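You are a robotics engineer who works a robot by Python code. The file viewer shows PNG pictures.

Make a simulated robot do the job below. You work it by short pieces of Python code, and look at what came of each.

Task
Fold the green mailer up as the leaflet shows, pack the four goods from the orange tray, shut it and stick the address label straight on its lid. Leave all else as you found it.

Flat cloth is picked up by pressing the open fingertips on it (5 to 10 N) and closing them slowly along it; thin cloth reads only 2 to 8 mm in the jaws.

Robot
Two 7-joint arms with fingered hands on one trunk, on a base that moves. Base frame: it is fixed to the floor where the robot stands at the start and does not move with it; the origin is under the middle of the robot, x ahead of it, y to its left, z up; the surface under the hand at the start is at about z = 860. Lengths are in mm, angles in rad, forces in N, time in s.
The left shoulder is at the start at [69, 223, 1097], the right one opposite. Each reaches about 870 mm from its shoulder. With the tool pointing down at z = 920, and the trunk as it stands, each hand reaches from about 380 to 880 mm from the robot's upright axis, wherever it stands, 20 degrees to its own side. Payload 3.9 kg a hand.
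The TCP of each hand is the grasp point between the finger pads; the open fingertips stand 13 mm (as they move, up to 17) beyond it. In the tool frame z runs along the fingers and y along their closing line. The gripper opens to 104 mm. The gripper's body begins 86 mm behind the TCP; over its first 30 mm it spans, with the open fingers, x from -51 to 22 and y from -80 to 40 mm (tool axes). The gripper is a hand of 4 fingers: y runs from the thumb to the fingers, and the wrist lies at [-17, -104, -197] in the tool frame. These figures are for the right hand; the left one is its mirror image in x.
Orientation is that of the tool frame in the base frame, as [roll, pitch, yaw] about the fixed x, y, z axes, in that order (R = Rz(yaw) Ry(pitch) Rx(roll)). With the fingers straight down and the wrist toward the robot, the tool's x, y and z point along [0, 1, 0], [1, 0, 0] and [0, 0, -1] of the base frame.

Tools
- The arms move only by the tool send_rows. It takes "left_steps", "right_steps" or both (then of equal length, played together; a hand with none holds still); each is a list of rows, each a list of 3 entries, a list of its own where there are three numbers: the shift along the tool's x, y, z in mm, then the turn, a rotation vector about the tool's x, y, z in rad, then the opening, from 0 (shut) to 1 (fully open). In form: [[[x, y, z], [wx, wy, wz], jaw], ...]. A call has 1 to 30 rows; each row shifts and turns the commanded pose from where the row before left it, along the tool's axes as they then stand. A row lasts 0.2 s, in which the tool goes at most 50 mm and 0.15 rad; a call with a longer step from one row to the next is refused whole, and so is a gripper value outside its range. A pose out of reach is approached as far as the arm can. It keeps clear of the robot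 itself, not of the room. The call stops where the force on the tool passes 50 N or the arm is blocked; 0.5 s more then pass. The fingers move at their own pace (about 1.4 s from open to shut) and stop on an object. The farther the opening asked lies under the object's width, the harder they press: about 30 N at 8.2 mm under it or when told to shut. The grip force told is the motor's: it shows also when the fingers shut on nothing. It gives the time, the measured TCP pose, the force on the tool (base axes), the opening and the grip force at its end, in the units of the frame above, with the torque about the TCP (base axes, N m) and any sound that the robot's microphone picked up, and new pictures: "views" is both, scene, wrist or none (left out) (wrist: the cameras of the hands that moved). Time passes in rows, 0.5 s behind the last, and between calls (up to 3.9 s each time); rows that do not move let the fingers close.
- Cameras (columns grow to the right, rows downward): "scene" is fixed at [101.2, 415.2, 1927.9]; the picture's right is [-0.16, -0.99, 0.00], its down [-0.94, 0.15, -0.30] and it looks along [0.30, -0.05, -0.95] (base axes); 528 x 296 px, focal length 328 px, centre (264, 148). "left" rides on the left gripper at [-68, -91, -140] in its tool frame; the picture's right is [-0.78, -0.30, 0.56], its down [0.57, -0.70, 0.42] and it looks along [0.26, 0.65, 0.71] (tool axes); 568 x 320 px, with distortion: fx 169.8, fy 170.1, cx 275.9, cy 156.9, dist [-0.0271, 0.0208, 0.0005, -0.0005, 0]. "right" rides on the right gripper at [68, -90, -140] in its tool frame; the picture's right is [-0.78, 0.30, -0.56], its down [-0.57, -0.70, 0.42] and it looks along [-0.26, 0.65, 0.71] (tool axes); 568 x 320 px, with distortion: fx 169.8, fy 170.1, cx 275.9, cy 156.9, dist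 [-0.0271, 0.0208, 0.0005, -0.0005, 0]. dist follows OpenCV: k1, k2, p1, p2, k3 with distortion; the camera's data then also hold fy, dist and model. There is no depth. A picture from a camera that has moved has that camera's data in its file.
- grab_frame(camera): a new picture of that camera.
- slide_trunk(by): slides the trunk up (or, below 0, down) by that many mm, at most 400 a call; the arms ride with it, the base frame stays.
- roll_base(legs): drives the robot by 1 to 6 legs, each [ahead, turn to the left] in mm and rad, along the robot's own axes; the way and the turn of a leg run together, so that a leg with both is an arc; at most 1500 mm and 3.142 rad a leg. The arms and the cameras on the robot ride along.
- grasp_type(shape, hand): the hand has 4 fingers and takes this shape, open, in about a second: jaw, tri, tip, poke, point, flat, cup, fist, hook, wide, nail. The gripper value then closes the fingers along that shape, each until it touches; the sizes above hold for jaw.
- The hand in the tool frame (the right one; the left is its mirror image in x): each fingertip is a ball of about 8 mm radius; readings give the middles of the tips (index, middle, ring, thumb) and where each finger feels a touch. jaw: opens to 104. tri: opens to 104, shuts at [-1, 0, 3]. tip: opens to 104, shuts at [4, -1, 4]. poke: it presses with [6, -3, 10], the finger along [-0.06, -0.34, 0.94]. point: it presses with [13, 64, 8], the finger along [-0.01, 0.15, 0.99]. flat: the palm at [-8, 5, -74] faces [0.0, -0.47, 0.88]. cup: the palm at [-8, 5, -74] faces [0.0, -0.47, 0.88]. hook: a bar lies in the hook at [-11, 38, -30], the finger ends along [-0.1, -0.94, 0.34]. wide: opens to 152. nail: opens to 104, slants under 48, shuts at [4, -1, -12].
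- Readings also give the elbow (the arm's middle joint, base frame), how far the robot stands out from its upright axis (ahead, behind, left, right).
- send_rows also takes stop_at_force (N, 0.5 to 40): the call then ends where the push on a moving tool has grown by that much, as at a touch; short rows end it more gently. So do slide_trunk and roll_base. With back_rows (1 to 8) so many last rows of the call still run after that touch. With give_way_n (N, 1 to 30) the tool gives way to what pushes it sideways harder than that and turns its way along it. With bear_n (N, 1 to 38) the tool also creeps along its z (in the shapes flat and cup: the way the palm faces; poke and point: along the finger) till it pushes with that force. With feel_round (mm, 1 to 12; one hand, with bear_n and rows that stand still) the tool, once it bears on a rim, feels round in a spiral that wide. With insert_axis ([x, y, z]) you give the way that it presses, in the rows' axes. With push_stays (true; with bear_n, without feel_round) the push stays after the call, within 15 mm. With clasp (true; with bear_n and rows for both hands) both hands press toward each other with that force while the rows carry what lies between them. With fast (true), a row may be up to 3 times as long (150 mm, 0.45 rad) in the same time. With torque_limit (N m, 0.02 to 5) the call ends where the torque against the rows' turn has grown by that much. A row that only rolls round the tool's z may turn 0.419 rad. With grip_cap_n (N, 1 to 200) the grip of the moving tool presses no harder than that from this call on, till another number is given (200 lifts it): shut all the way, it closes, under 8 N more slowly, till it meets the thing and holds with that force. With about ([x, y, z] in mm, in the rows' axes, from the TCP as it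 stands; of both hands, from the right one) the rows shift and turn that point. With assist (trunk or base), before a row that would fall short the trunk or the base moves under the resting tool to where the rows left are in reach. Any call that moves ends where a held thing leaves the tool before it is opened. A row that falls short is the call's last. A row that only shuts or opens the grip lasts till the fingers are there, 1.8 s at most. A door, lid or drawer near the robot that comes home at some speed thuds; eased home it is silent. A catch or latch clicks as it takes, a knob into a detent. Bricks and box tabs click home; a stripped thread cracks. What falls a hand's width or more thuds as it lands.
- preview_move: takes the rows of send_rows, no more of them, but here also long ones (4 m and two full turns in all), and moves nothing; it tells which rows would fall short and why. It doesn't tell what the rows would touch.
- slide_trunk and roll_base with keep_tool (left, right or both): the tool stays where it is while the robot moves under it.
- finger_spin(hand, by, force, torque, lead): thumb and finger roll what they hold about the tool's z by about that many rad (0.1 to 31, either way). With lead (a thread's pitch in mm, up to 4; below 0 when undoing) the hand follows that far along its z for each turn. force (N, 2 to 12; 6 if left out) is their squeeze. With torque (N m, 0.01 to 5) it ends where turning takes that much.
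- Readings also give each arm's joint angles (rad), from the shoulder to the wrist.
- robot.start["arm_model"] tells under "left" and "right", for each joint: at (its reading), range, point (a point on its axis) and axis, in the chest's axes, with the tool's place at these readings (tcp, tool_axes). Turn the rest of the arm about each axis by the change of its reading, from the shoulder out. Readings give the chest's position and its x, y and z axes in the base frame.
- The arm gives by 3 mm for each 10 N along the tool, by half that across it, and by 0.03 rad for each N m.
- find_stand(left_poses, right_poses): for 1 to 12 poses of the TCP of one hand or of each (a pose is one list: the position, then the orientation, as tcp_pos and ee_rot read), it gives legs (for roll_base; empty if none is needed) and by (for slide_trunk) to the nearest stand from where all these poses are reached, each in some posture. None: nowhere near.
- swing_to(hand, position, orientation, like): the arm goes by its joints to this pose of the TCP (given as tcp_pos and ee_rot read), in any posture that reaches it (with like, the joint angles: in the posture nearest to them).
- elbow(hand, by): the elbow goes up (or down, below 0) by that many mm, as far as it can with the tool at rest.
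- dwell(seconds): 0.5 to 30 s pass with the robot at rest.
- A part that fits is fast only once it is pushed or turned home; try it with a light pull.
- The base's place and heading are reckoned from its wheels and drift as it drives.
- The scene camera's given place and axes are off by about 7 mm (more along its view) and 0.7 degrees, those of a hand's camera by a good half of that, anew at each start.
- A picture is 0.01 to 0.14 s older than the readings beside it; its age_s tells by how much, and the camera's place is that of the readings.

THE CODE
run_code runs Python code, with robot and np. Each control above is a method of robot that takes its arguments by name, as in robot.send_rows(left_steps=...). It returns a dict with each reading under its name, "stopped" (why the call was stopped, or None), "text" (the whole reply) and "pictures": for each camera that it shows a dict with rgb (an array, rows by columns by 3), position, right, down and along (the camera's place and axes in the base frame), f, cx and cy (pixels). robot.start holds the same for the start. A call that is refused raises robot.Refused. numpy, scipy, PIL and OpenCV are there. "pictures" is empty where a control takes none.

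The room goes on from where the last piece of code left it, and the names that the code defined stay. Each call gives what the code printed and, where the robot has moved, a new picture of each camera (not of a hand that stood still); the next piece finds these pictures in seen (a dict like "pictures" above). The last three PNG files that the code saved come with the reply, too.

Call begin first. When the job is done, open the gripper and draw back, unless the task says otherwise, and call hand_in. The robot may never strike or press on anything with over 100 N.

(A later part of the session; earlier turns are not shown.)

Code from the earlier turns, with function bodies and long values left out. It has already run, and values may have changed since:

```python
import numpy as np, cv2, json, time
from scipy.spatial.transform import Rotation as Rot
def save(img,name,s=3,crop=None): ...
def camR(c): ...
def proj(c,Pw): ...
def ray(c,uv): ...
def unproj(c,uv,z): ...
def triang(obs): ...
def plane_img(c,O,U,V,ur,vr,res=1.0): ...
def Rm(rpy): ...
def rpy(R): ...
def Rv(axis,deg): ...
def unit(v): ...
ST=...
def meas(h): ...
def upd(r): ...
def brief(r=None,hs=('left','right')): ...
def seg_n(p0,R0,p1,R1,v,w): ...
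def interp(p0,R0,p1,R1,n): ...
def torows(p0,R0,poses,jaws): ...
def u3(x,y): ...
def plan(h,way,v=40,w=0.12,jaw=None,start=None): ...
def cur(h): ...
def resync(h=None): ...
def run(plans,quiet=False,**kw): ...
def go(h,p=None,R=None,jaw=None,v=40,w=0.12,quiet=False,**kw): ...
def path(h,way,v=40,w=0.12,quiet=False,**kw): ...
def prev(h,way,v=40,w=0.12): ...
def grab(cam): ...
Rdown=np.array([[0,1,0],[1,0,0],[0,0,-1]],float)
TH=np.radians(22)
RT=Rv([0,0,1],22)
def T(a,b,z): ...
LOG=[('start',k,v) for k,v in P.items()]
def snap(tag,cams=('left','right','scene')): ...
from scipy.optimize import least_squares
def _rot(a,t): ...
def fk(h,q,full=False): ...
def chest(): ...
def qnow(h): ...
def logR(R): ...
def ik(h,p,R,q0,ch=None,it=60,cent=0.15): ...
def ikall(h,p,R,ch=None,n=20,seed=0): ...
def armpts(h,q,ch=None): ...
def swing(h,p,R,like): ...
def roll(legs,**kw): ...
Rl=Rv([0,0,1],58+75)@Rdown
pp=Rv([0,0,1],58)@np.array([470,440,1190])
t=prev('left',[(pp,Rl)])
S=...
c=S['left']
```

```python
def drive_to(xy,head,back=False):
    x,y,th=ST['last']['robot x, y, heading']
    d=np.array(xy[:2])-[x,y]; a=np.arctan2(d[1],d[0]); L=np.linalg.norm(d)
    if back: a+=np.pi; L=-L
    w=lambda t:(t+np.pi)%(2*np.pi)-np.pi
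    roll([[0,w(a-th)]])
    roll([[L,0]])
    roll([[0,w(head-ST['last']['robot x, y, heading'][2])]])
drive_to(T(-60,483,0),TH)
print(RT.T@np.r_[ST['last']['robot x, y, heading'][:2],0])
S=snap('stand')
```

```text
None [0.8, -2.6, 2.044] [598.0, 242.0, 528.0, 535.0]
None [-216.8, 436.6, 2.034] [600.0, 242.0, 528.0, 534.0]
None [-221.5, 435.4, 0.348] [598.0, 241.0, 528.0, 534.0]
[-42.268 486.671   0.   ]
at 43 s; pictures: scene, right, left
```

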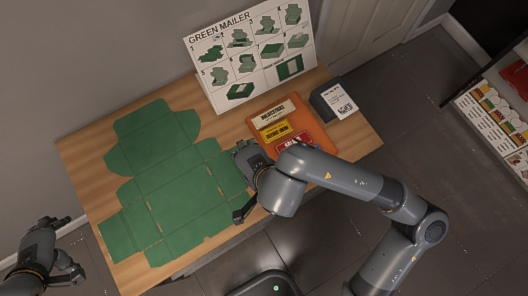

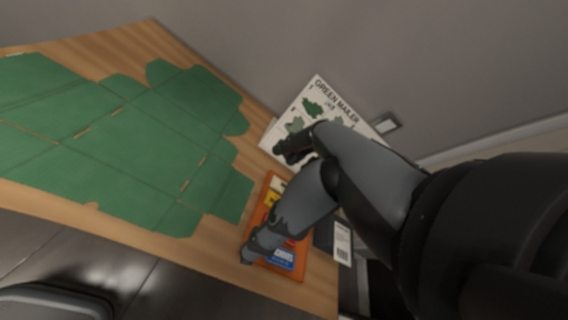

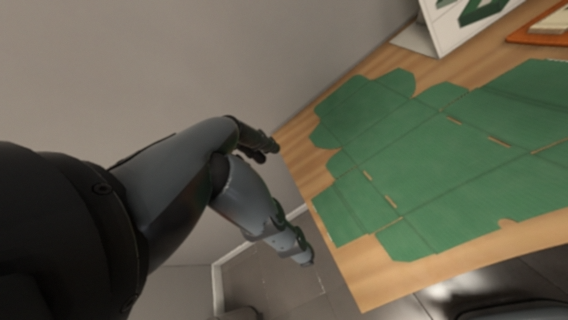

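```python
def Wp(x,y,z): return T(525+x,483+y,860+z)
def RW(yaw=0,pitch=0,roll=0):
    # yaw about Z; pitch>0: fingers swing forward (away from the wrist); roll>0: fingers swing to the left of heading
    return RT@Rv([0,0,1],yaw)@Rv([0,1,0],-pitch)@Rv([1,0,0],roll)@Rdown
views=[((0,200,250),RW(0),(0,-200,250),RW(0)),
       ((100,170,160),RW(-20),(100,-170,160),RW(20)),
       ((30,230,100),RW(-50),(30,-230,100),RW(50)),
       ((-40,160,90),RW(-10,20),(-40,-160,90),RW(10,20)),
       ((160,180,260),RW(-30,-15),(160,-180,260),RW(30,-15)),
       ((-60,180,200),RW(-35,25),(-60,-180,200),RW(35,25))]
for i,(pl,Rl,pr,Rr) in enumerate(views):
    a=prev('left',[(Wp(*pl),Rl)]); b=prev('right',[(Wp(*pr),Rr)])
    print(i,a.split('\n')[0],'|',b.split('\n')[0])
    if a.startswith('every') and b.startswith('every'):
        run({'left':plan('left',[(Wp(*pl),Rl)],30),'right':plan('right',[(Wp(*pr),Rr)],30)},quiet=True)
        upd(robot.dwell(seconds=1.0))
        S=snap('cal%d'%i)
def sheet(cs,name,cols=2,s=1):
    ims=[c['rgb'] if isinstance(c,dict) else c for c in cs]
    H=max(i.shape[0] for i in ims); W=max(i.shape[1] for i in ims)
    ims=[np.pad(i,((0,H-i.shape[0]),(0,W-i.shape[1]),(0,0))) for i in ims]
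    while len(ims)%cols: ims.append(np.zeros_like(ims[0]))
    save(np.vstack([np.hstack(ims[i:i+cols]) for i in range(0,len(ims),cols)]),name,s)
sheet([c for t,k,c in LOG if t.startswith('cal') and k=='left'],'cl.png',2,1.4)
sheet([c for t,k,c in LOG if t.startswith('cal') and k=='right'],'cr.png',2,1.4)
```

```text
0 every row is in reach | every row is in reach
1 every row is in reach | every row is in reach
2 left hand would fall short: row 1, 2, 3, 4, 5 (row 1: joint 7 at its end (1 is at the shoulder); short by 9.0 mm and 0.052 rad; another posture of the arm reaches the last pose; with assist the robot looks for a place from which the rows are in reach) | right hand would fall short: row 1, 2, 3, 4, 5 (row 1: joint 7 at its end (1 is at the shoulder); short by 16.0 mm and 0.087 rad; another posture of the arm reaches the last pose; with assist the robot looks for a place from which the rows are in reach)
3 every row is in reach | every row is in reach
4 left hand would fall short: row 5, 6, 7 (row 5: joint 7 at its end (1 is at the shoulder); short by 17.0 mm and 0.052 rad; another posture of the arm reaches the last pose; with assist the robot looks for a place from which the rows are in reach) | right hand would fall short: row 5, 6, 7 (row 5: joint 7 at its end (1 is at the shoulder); short by 27.0 mm and 0.07 rad; the last pose is in reach with the trunk moved by 50.0 mm; with assist the robot looks for a place from which the rows are in reach)
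5 left hand would fall short: row 4 (row 4: joint 7 at its end (1 is at the shoulder); short by 19.0 mm and 0.07 rad; another posture of the arm reaches the last pose; with assist the robot looks for a place from which the rows are in reach) | right hand would fall short: row 4 (row 4: joint 7 at its end (1 is at the shoulder); short by 20.0 mm and 0.087 rad; another posture of the arm reaches the last pose; with assist the robot looks for a place from which the rows are in reach)
at 52 s; pictures: scene, right, left, cl.png, cr.png
```

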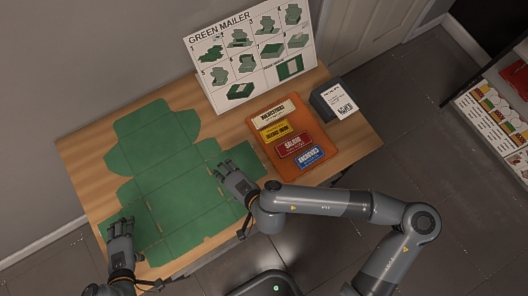

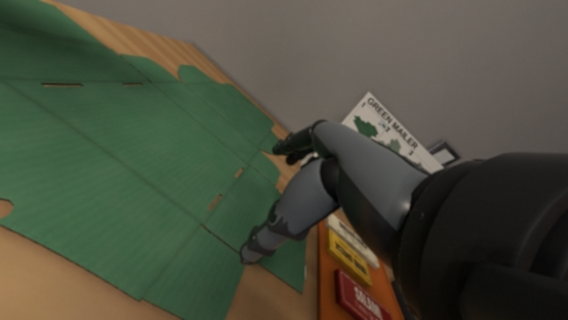

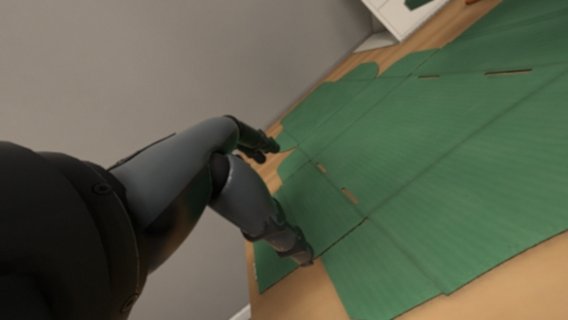

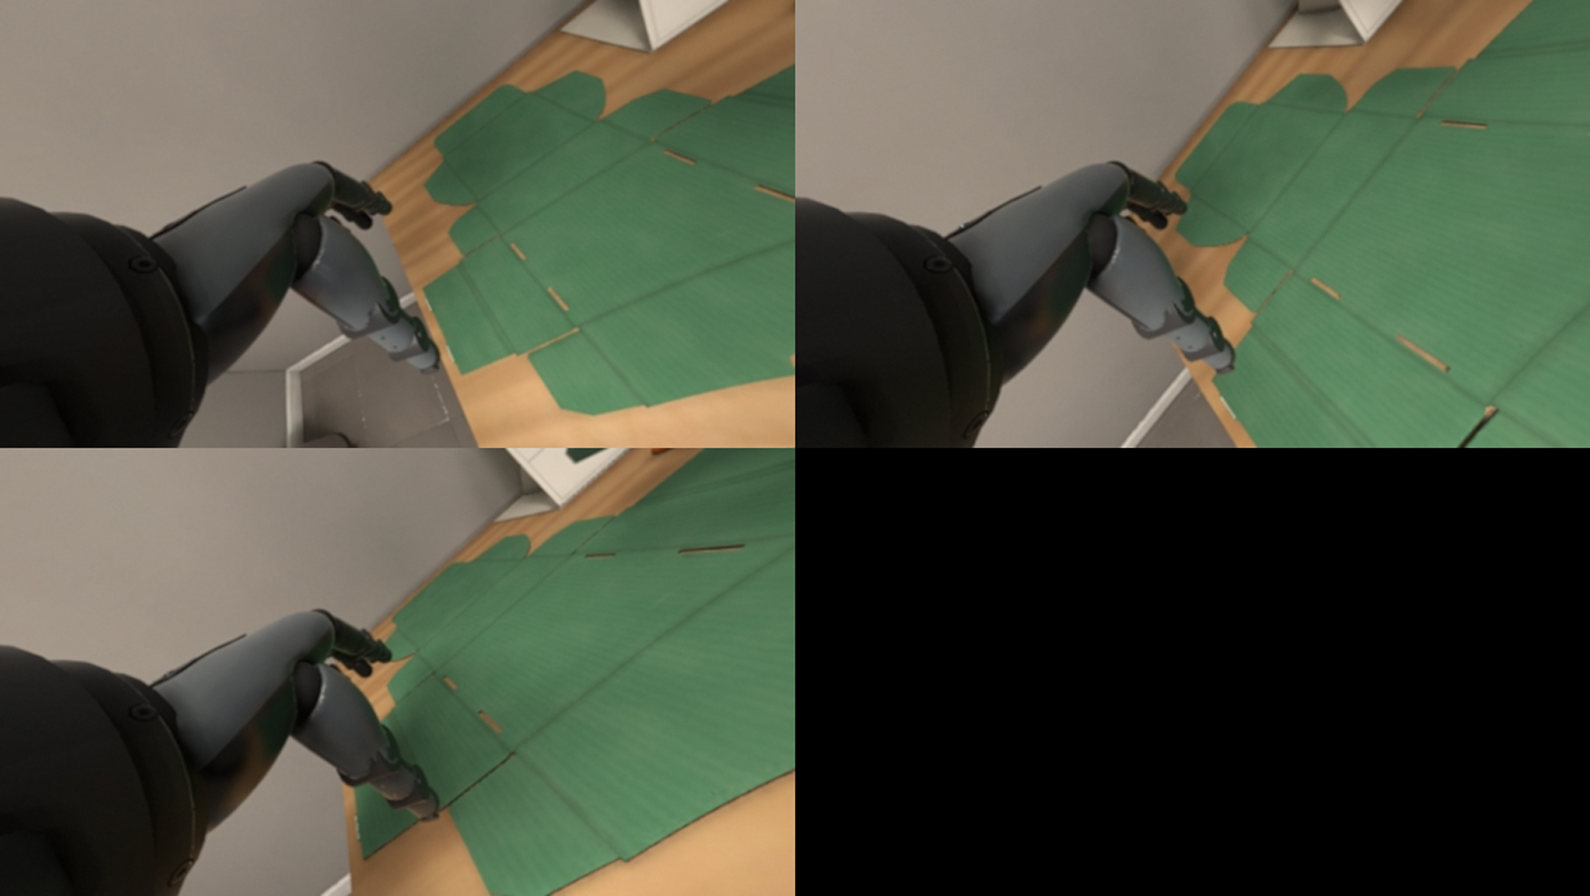

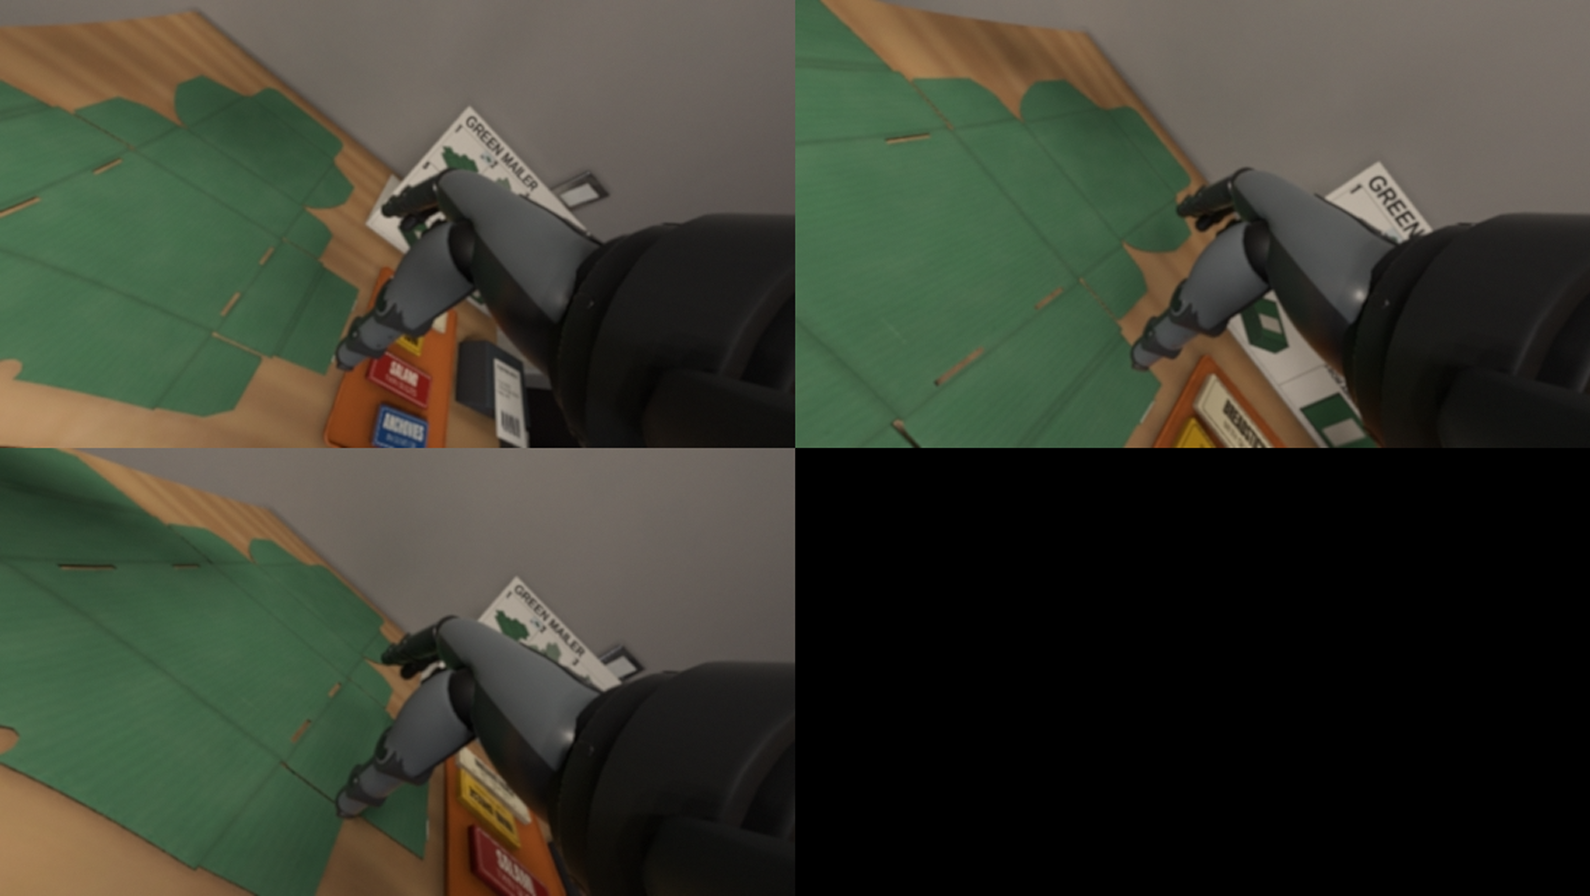

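```python
def topW(c,z=0,yr=(-320,320),xr=(-200,410),res=1.0):
    return plane_img(c,Wp(0,0,z),RT@[0,-1,0],RT@[-1,0,0],(-yr[1],-yr[0]),(-xr[1],-xr[0]),res)
CAL=[(t,k,c) for t,k,c in LOG if (t.startswith('cal') or t=='stand') and k!='scene']
sheet([topW(c) for t,k,c in CAL if k=='left'],'cl.png',2,1.2)
sheet([topW(c) for t,k,c in CAL if k=='right'],'cr.png',2,1.2)
for t,k,c in CAL:
    p,R=c['tcp']; print(t,k,R.T@(c['position']-p),(camR(c)@R)[2])
```

```text
stand left [ -67.638  -90.961 -142.411] [0.266 0.648 0.714]
stand right [  68.439  -89.782 -140.894] [-0.267  0.648  0.714]
cal0 left [ -68.257  -92.886 -140.26 ] [0.263 0.648 0.715]
cal0 right [  67.69   -91.495 -138.535] [-0.266  0.649  0.713]
cal1 left [ -66.722  -91.525 -138.83 ] [0.265 0.65  0.712]
cal1 right [  67.212  -92.654 -141.115] [-0.263  0.647  0.716]
cal3 left [ -68.074  -91.953 -140.387] [0.264 0.649 0.713]
cal3 right [  68.609  -92.56  -141.353] [-0.264  0.649  0.714]
at 52 s; pictures: cl.png, cr.png
```

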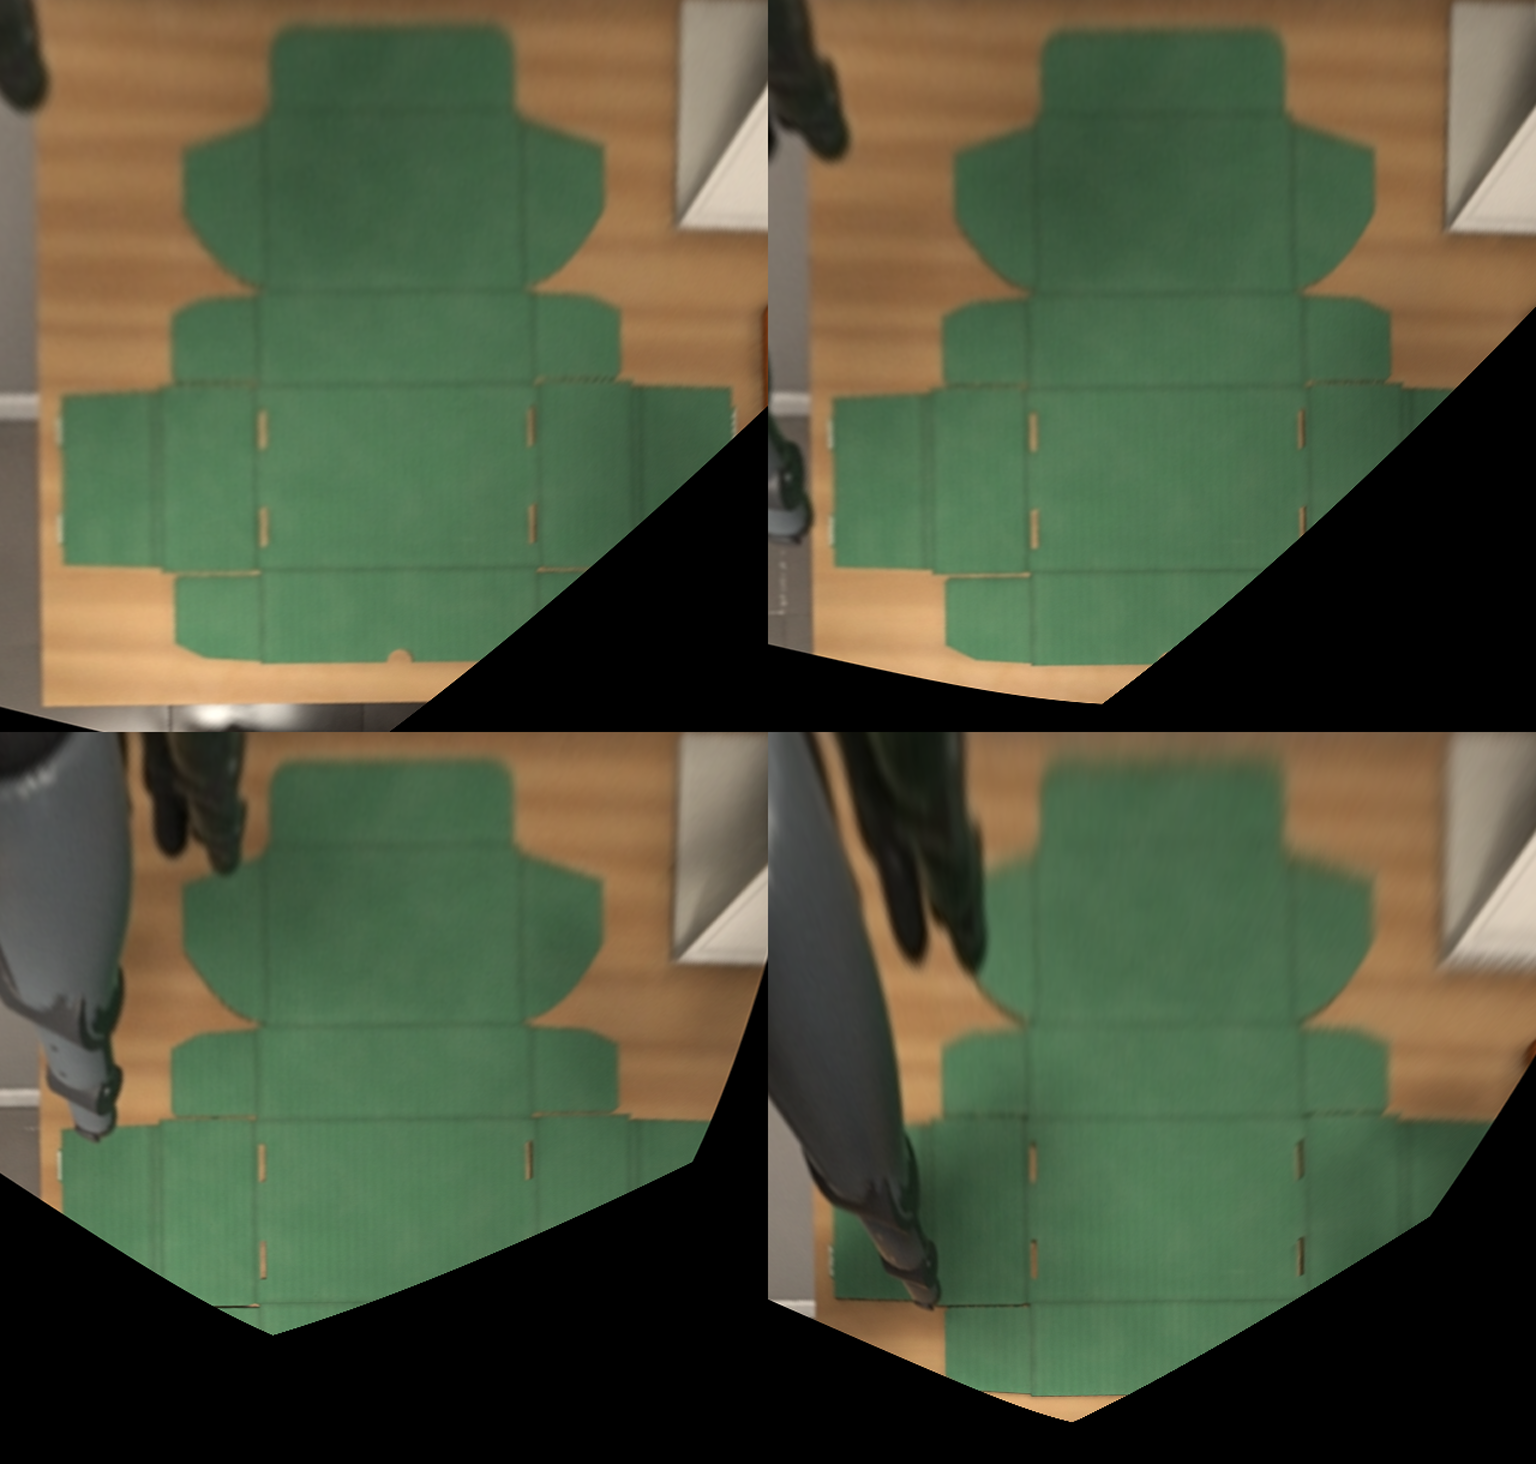

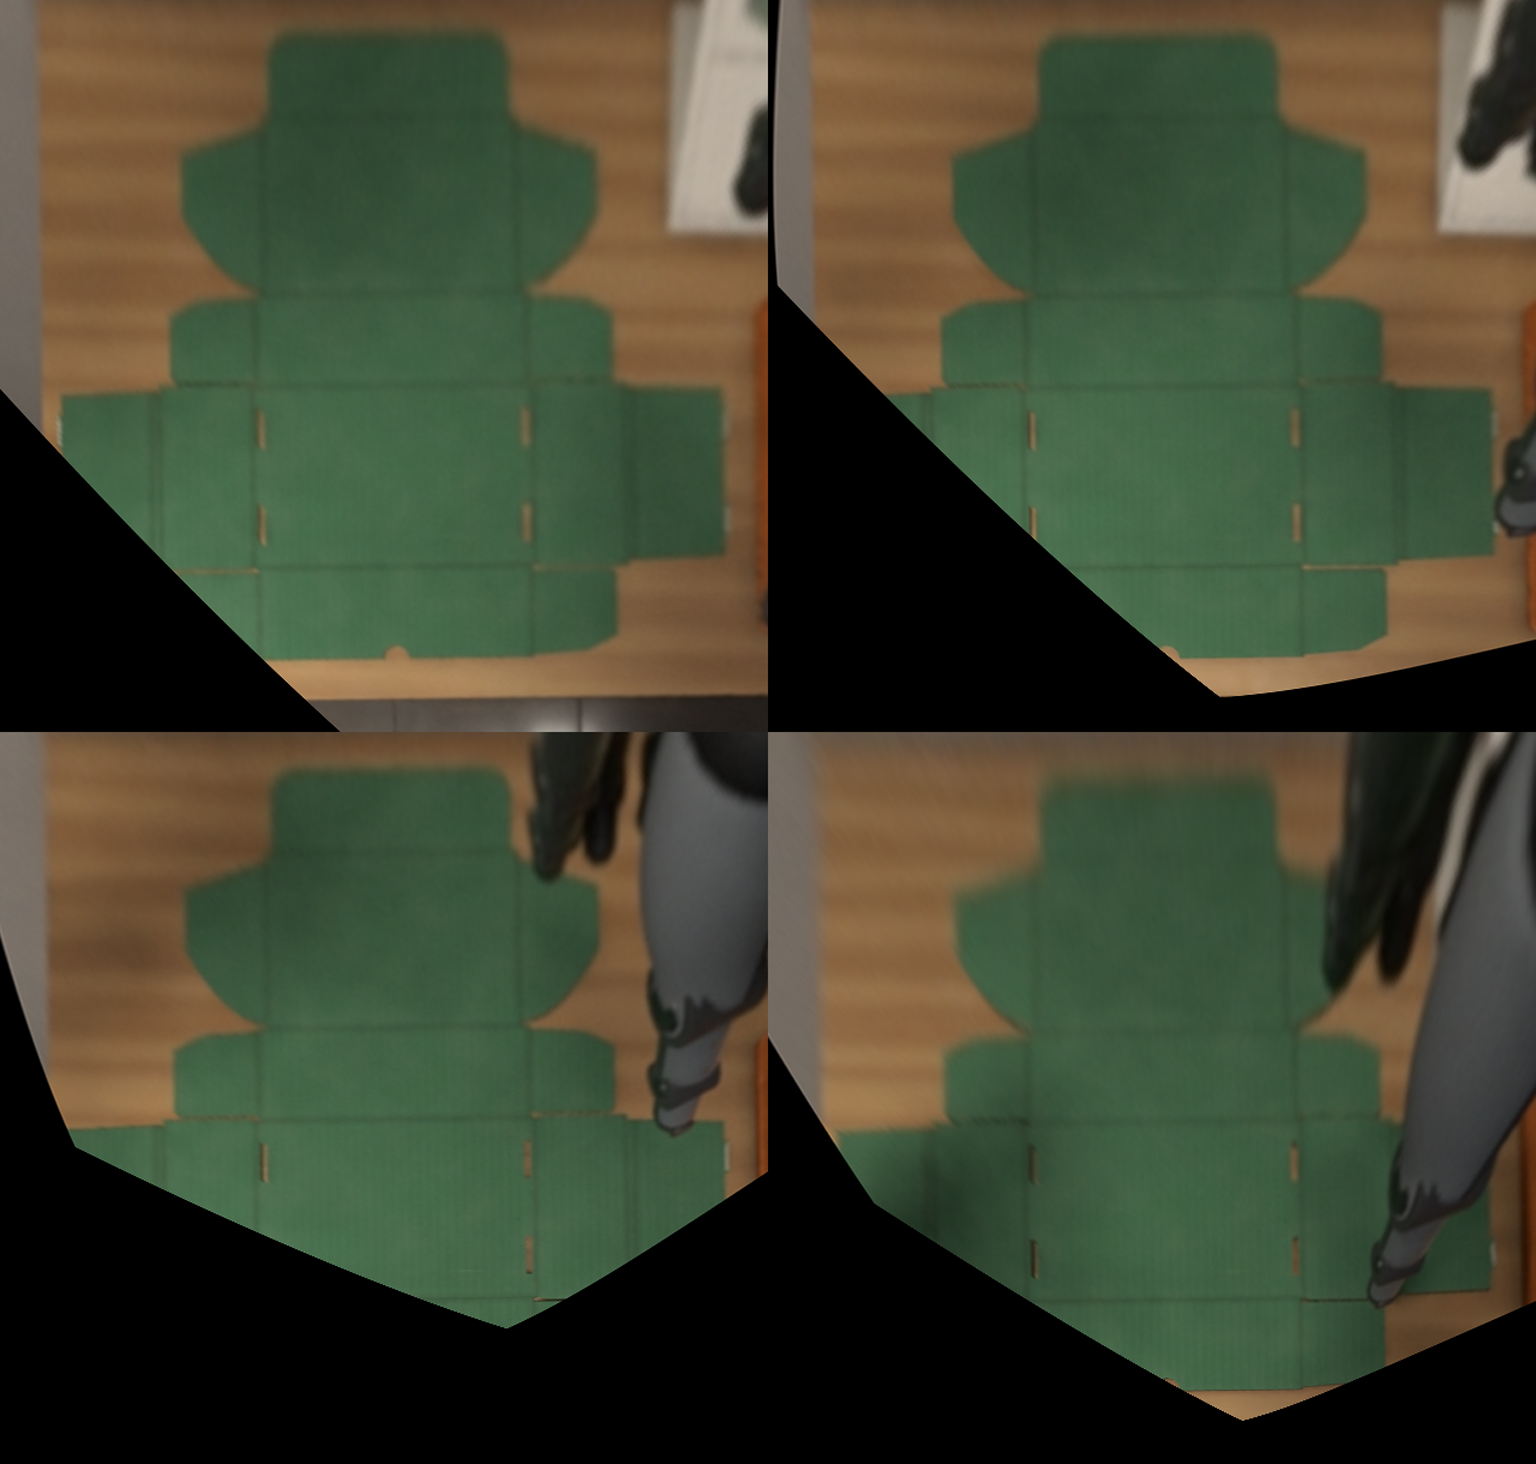

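```python
views=[((60,210,200),RW(35,0),(60,-210,200),RW(-35,0)),
       ((120,200,230),RW(20,-25),(120,-200,230),RW(-20,-25)),
       ((130,150,150),RW(0,-20,15),(130,-150,150),RW(0,-20,-15)),
       ((60,150,240),RW(0,10,-25),(60,-150,240),RW(0,10,25)),
       ((190,190,230),RW(-10,-10),(190,-190,230),RW(10,-10)),
       ((0,170,170),RW(5,25,10),(0,-170,170),RW(-5,25,-10))]
for i,(pl,Rl,pr,Rr) in enumerate(views):
    a=prev('left',[(Wp(*pl),Rl)]); b=prev('right',[(Wp(*pr),Rr)])
    print(i,a.split('\n')[0][:100],'|',b.split('\n')[0][:100])
    if a.startswith('every') and b.startswith('every'):
        run({'left':plan('left',[(Wp(*pl),Rl)],30),'right':plan('right',[(Wp(*pr),Rr)],30)},quiet=True)
        upd(robot.dwell(seconds=1.0))
        S=snap('calb%d'%i)
sheet([c for t,k,c in LOG if t.startswith('calb') and k=='left'],'cl.png',2,1.2)
sheet([c for t,k,c in LOG if t.startswith('calb') and k=='right'],'cr.png',2,1.2)
```

```text
0 every row is in reach | every row is in reach
1 every row is in reach | every row is in reach
2 every row is in reach | every row is in reach
3 every row is in reach | every row is in reach
4 left hand would fall short: row 5 (row 5: joint 7 at its end (1 is at the shoulder); short by 24.0 m | right hand would fall short: row 4, 5 (row 4: joint 7 at its end (1 is at the shoulder); short by 5.
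5 every row is in reach | every row is in reach
at 67 s; pictures: scene, right, left, cl.png, cr.png
```

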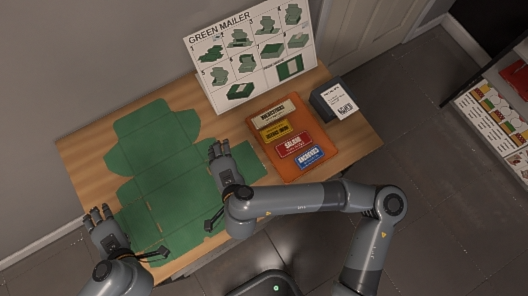

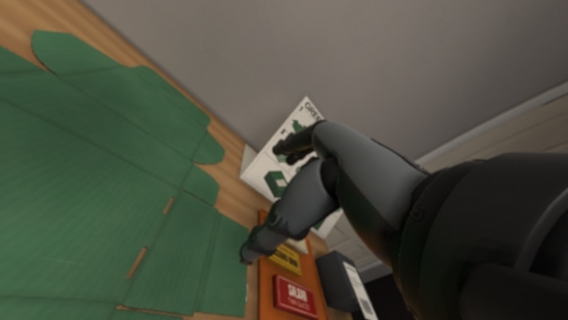

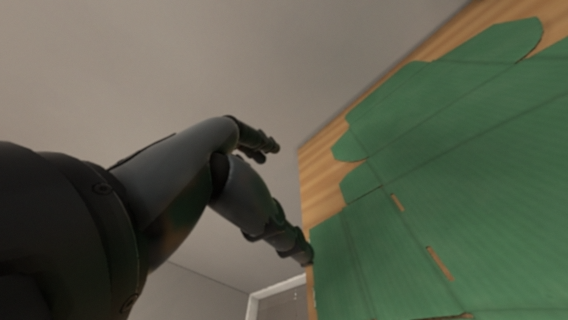

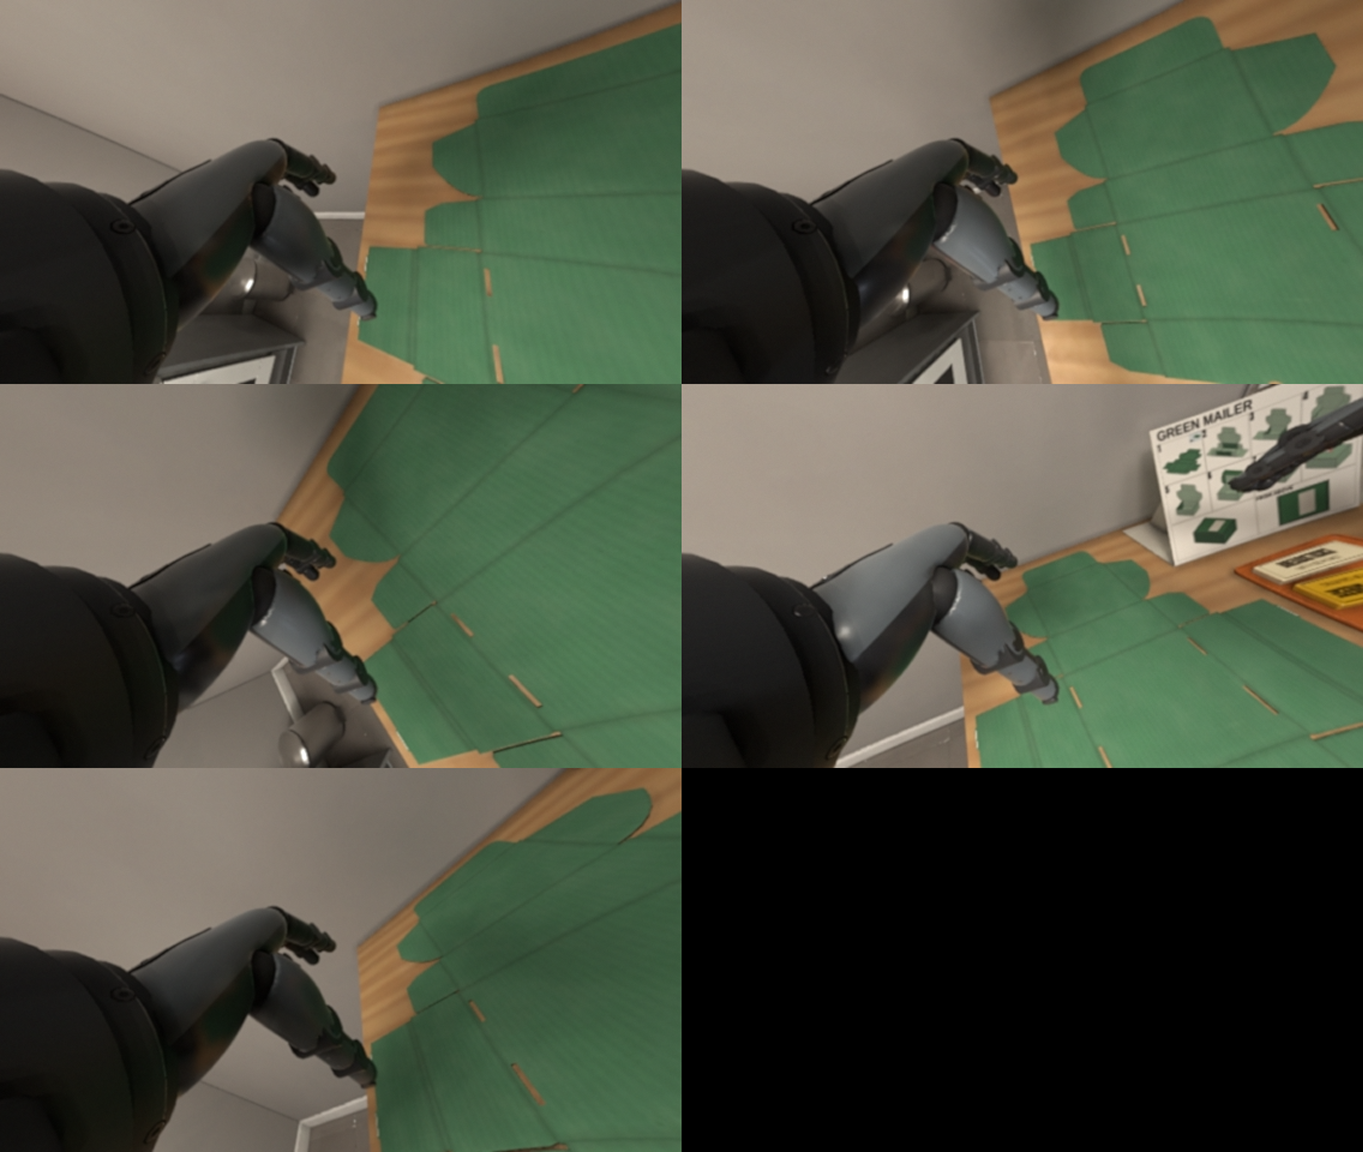

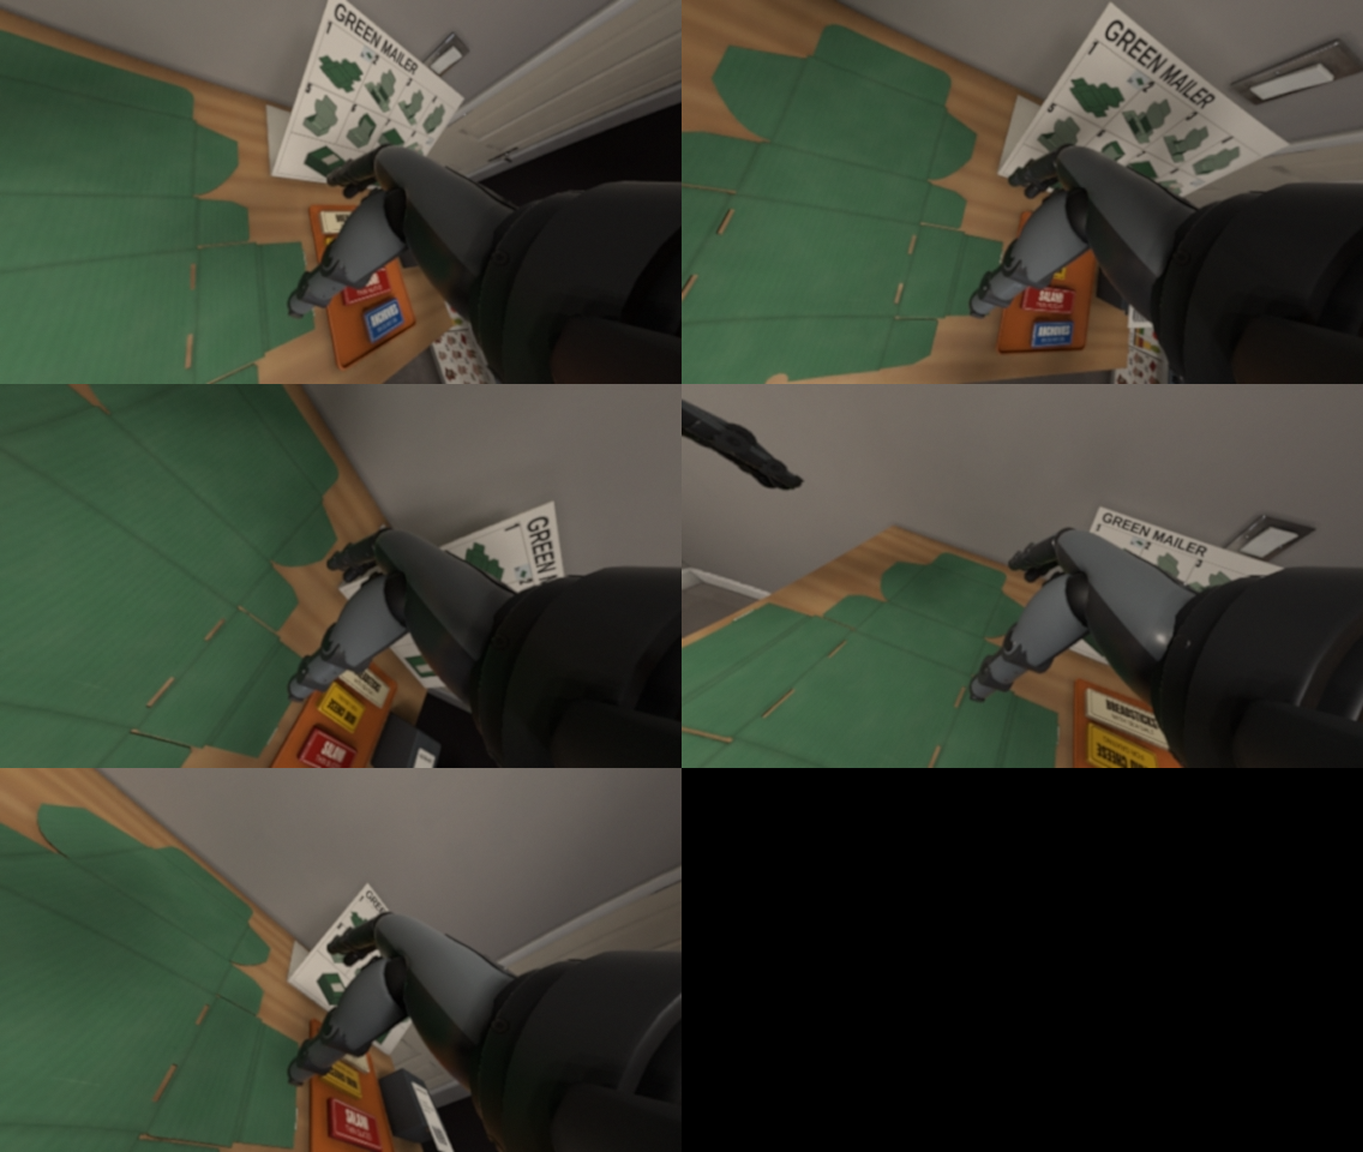

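```python
CAL=[(t,k,c) for t,k,c in LOG if (t.startswith('cal') or t=='stand') and k!='scene']
sc=[c for t,k,c in LOG if t=='turn1' and k=='scene'][0]
def handmask(k):
    m=np.zeros((320,568),np.uint8)
    poly=np.array([(0,130),(100,150),(170,125),(235,108),(290,140),(275,172),(290,205),(320,245),(315,275),(270,268),(235,250),(205,230),(160,285),(135,319),(0,319)])
    if k=='right': poly=np.c_[552-poly[:,0],poly[:,1]]; poly[poly[:,0]==552,0]=568
    cv2.fillPoly(m,[poly.astype(np.int32)],255); return m
def feat(im):
    f=im.astype(np.float32)+8
    a=(f[...,0]-f[...,1])/(f[...,0]+f[...,1])
    L=np.log(f[...,1]); hp=L-cv2.GaussianBlur(L,(0,0),6)
    return cv2.GaussianBlur(a-1.0*hp*(a<-0.05),(0,0),1.2)
def valid(c,k):
    cc=dict(c); m=255-(handmask(k) if k!='scene' else np.zeros(c['rgb'].shape[:2],np.uint8))
    cc['rgb']=m; return topW(cc)>250
pts_px=[(263,430),(264,527),(531,427),(532,524),(259,387),(260,572),(537,383),(538,569),(262,290),(528,288),(265,120),(520,115),(183,152),(604,146),(172,315),(620,310),(185,650),(399,655),(63,395),(63,565),(732,388),(166,387),(170,573),(628,382),(275,35),(508,30),(620,568),(612,640),(730,558)]
pts_px=(np.array(pts_px)/1.2).round().astype(int)
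tops=[(feat(topW(c)),valid(c,k)) for t,k,c in CAL+[('s','scene',sc)]]
hw=16; sw=12
obs=[]
for j,(u,v) in enumerate(pts_px):
    ref=None
    for i in (0,1):
        if v-hw>=0 and tops[i][1][v-hw:v+hw+1,u-hw:u+hw+1].all(): ref=tops[i][0][v-hw:v+hw+1,u-hw:u+hw+1]; break
    if ref is None: continue
    for i,(f,m) in enumerate(tops):
        s=sw+(8 if i==len(tops)-1 else 0)
        fp=np.pad(f,40,mode='edge'); mp=np.pad(m,40,mode='edge')
        win=fp[v+40-hw-s:v+40+hw+s+1,u+40-hw-s:u+40+hw+s+1]
        r=cv2.matchTemplate(win,ref,cv2.TM_CCOEFF_NORMED); _,mx,_,(a,b)=cv2.minMaxLoc(r)
        if mx<0.75 or a in (0,2*s) or b in (0,2*s): continue
        da=0.5*(r[b,a-1]-r[b,a+1])/(r[b,a-1]-2*r[b,a]+r[b,a+1]); db=0.5*(r[b-1,a]-r[b+1,a])/(r[b-1,a]-2*r[b,a]+r[b+1,a])
        uu=u+a-s; vv=v+b-s
        if not mp[vv+40-hw:vv+40+hw+1,uu+40-hw:uu+40+hw+1].all(): continue
        c=(CAL+[('s','scene',sc)])[i][2]
        obs.append((i,j,proj(c,Wp(410-(vv+db),320-(uu+da),0))))
print(len(obs))
def adj(c,d):
    R=camR(c); c2=dict(c); c2['position']=c['position']+R.T@d[:3]
    R2=Rot.from_rotvec(d[3:6]).as_matrix()@R
    c2['right'],c2['down'],c2['along']=R2; return c2
NV=len(CAL); NP=len(pts_px)
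P0=np.array([Wp(410-v,320-u,0) for u,v in pts_px])
oi=np.array([o[0] for o in obs]); oj=np.array([o[1] for o in obs]); ouv=np.array([o[2] for o in obs])
def unpack(x): return dict(left=x[:6],right=x[6:12],scene=x[12:18]),x[18],x[19:19+2*NP].reshape(NP,2),x[19+2*NP:].reshape(NV,6)
def res(x,split=False):
    D,dz,dp,dv=unpack(x); Pw=P0+np.c_[dp,np.full(NP,dz)]
    out=np.zeros((len(obs),2))
    for i,(t,k,c) in enumerate(CAL+[('s','scene',sc)]):
        m=oi==i
        out[m]=proj(adj(c,D[k]+(dv[i] if i<NV else 0)),Pw[oj[m]])-ouv[m]
    if split: return out
    pr=np.r_[D['left']/np.r_[[3]*3,[.006]*3],D['right']/np.r_[[3]*3,[.006]*3],D['scene']/np.r_[[25]*3,[.04]*3],dp.ravel()/50,(dv/np.r_[[.7]*3,[.002]*3]).ravel()]
    return np.r_[out.ravel()/0.35,pr]
x0=np.zeros(19+2*NP+6*NV)
sol=least_squares(res,x0,loss='soft_l1',x_scale='jac')
D,dz,dp,dv=unpack(sol.x); print(D,dz); o=res(sol.x,True); print(np.sqrt((res(x0,True)**2).mean()),np.sqrt((o**2).mean()),np.median(np.abs(o)))
cov=np.linalg.inv(sol.jac.T@sol.jac); print(np.sqrt(np.diag(cov))[:19]); print(dv.std(0))
```

```text
293
{'left': array([-4.909, -2.349,  1.524,  0.001, -0.002,  0.001]), 'right': array([ 5.951, -3.261, -5.679,  0.001, -0.003, -0.   ]), 'scene': array([  6.305, -11.598, -10.418,  -0.01 ,   0.003,   0.007])} 2.5903481372676374
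1.7220537820769335 0.33852002777532203 0.10321507504725957
[1.143 0.961 1.065 0.002 0.002 0.002 1.126 1.006 1.088 0.002 0.002 0.002 6.365 6.658 3.906 0.006 0.006 0.003 0.866]
[0.35  0.347 0.547 0.001 0.001 0.001]
at 67 s; pictures: none, as the robot has not moved
```

```python
CD={k:v.copy() for k,v in D.items()}
def grab(cam):
    c=robot.grab_frame(camera=cam)['pictures'][cam]
    c=adj(c,CD[cam]); c['name']=cam; return c
def fix(c,k): 
    c=adj(c,CD[k]); c['name']=k; return c
res_=0.5
acc=0;wsum=0
for i,(t,k,c) in enumerate(CAL):
    c2=adj(c,D[k]+dv[i])
    im=topW(c2,dz,res=res_).astype(np.float32)
    cc=dict(c2); cc['rgb']=255-handmask(k); m=(topW(cc,dz,res=res_)>250).astype(np.float32)
    us=np.arange(-320,320,res_); vs=np.arange(-410,200,res_); uu,vv=np.meshgrid(us,vs)
    Pw=Wp(0,0,dz)+uu[...,None]*(RT@[0,-1,0])+vv[...,None]*(RT@[-1,0,0])
    dd=Pw-c2['position']; dist=np.linalg.norm(dd,axis=-1); ca=np.abs(dd@c2['along'])/dist
    w=(np.abs(dd[...,2])/dist**3/ca**2*1e5)**2*cv2.GaussianBlur(cv2.erode(m,np.ones((25,25))),(0,0),5)*m*(1 if k=='left' else 0.3)
    if k=='right': im*=1.15
    acc=acc+im*w[...,None]; wsum=wsum+w
mos=np.clip(acc/(wsum[...,None]+1e-9),0,255).astype(np.uint8)
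m2=np.clip((mos.astype(float)-40)*1.6,0,255).astype(np.uint8)
save(m2,'mos.png',1)
save(m2,'mos2.png',2.5,(60,600,680,1140))
```

```text
at 67 s; pictures: mos.png, mos2.png
```

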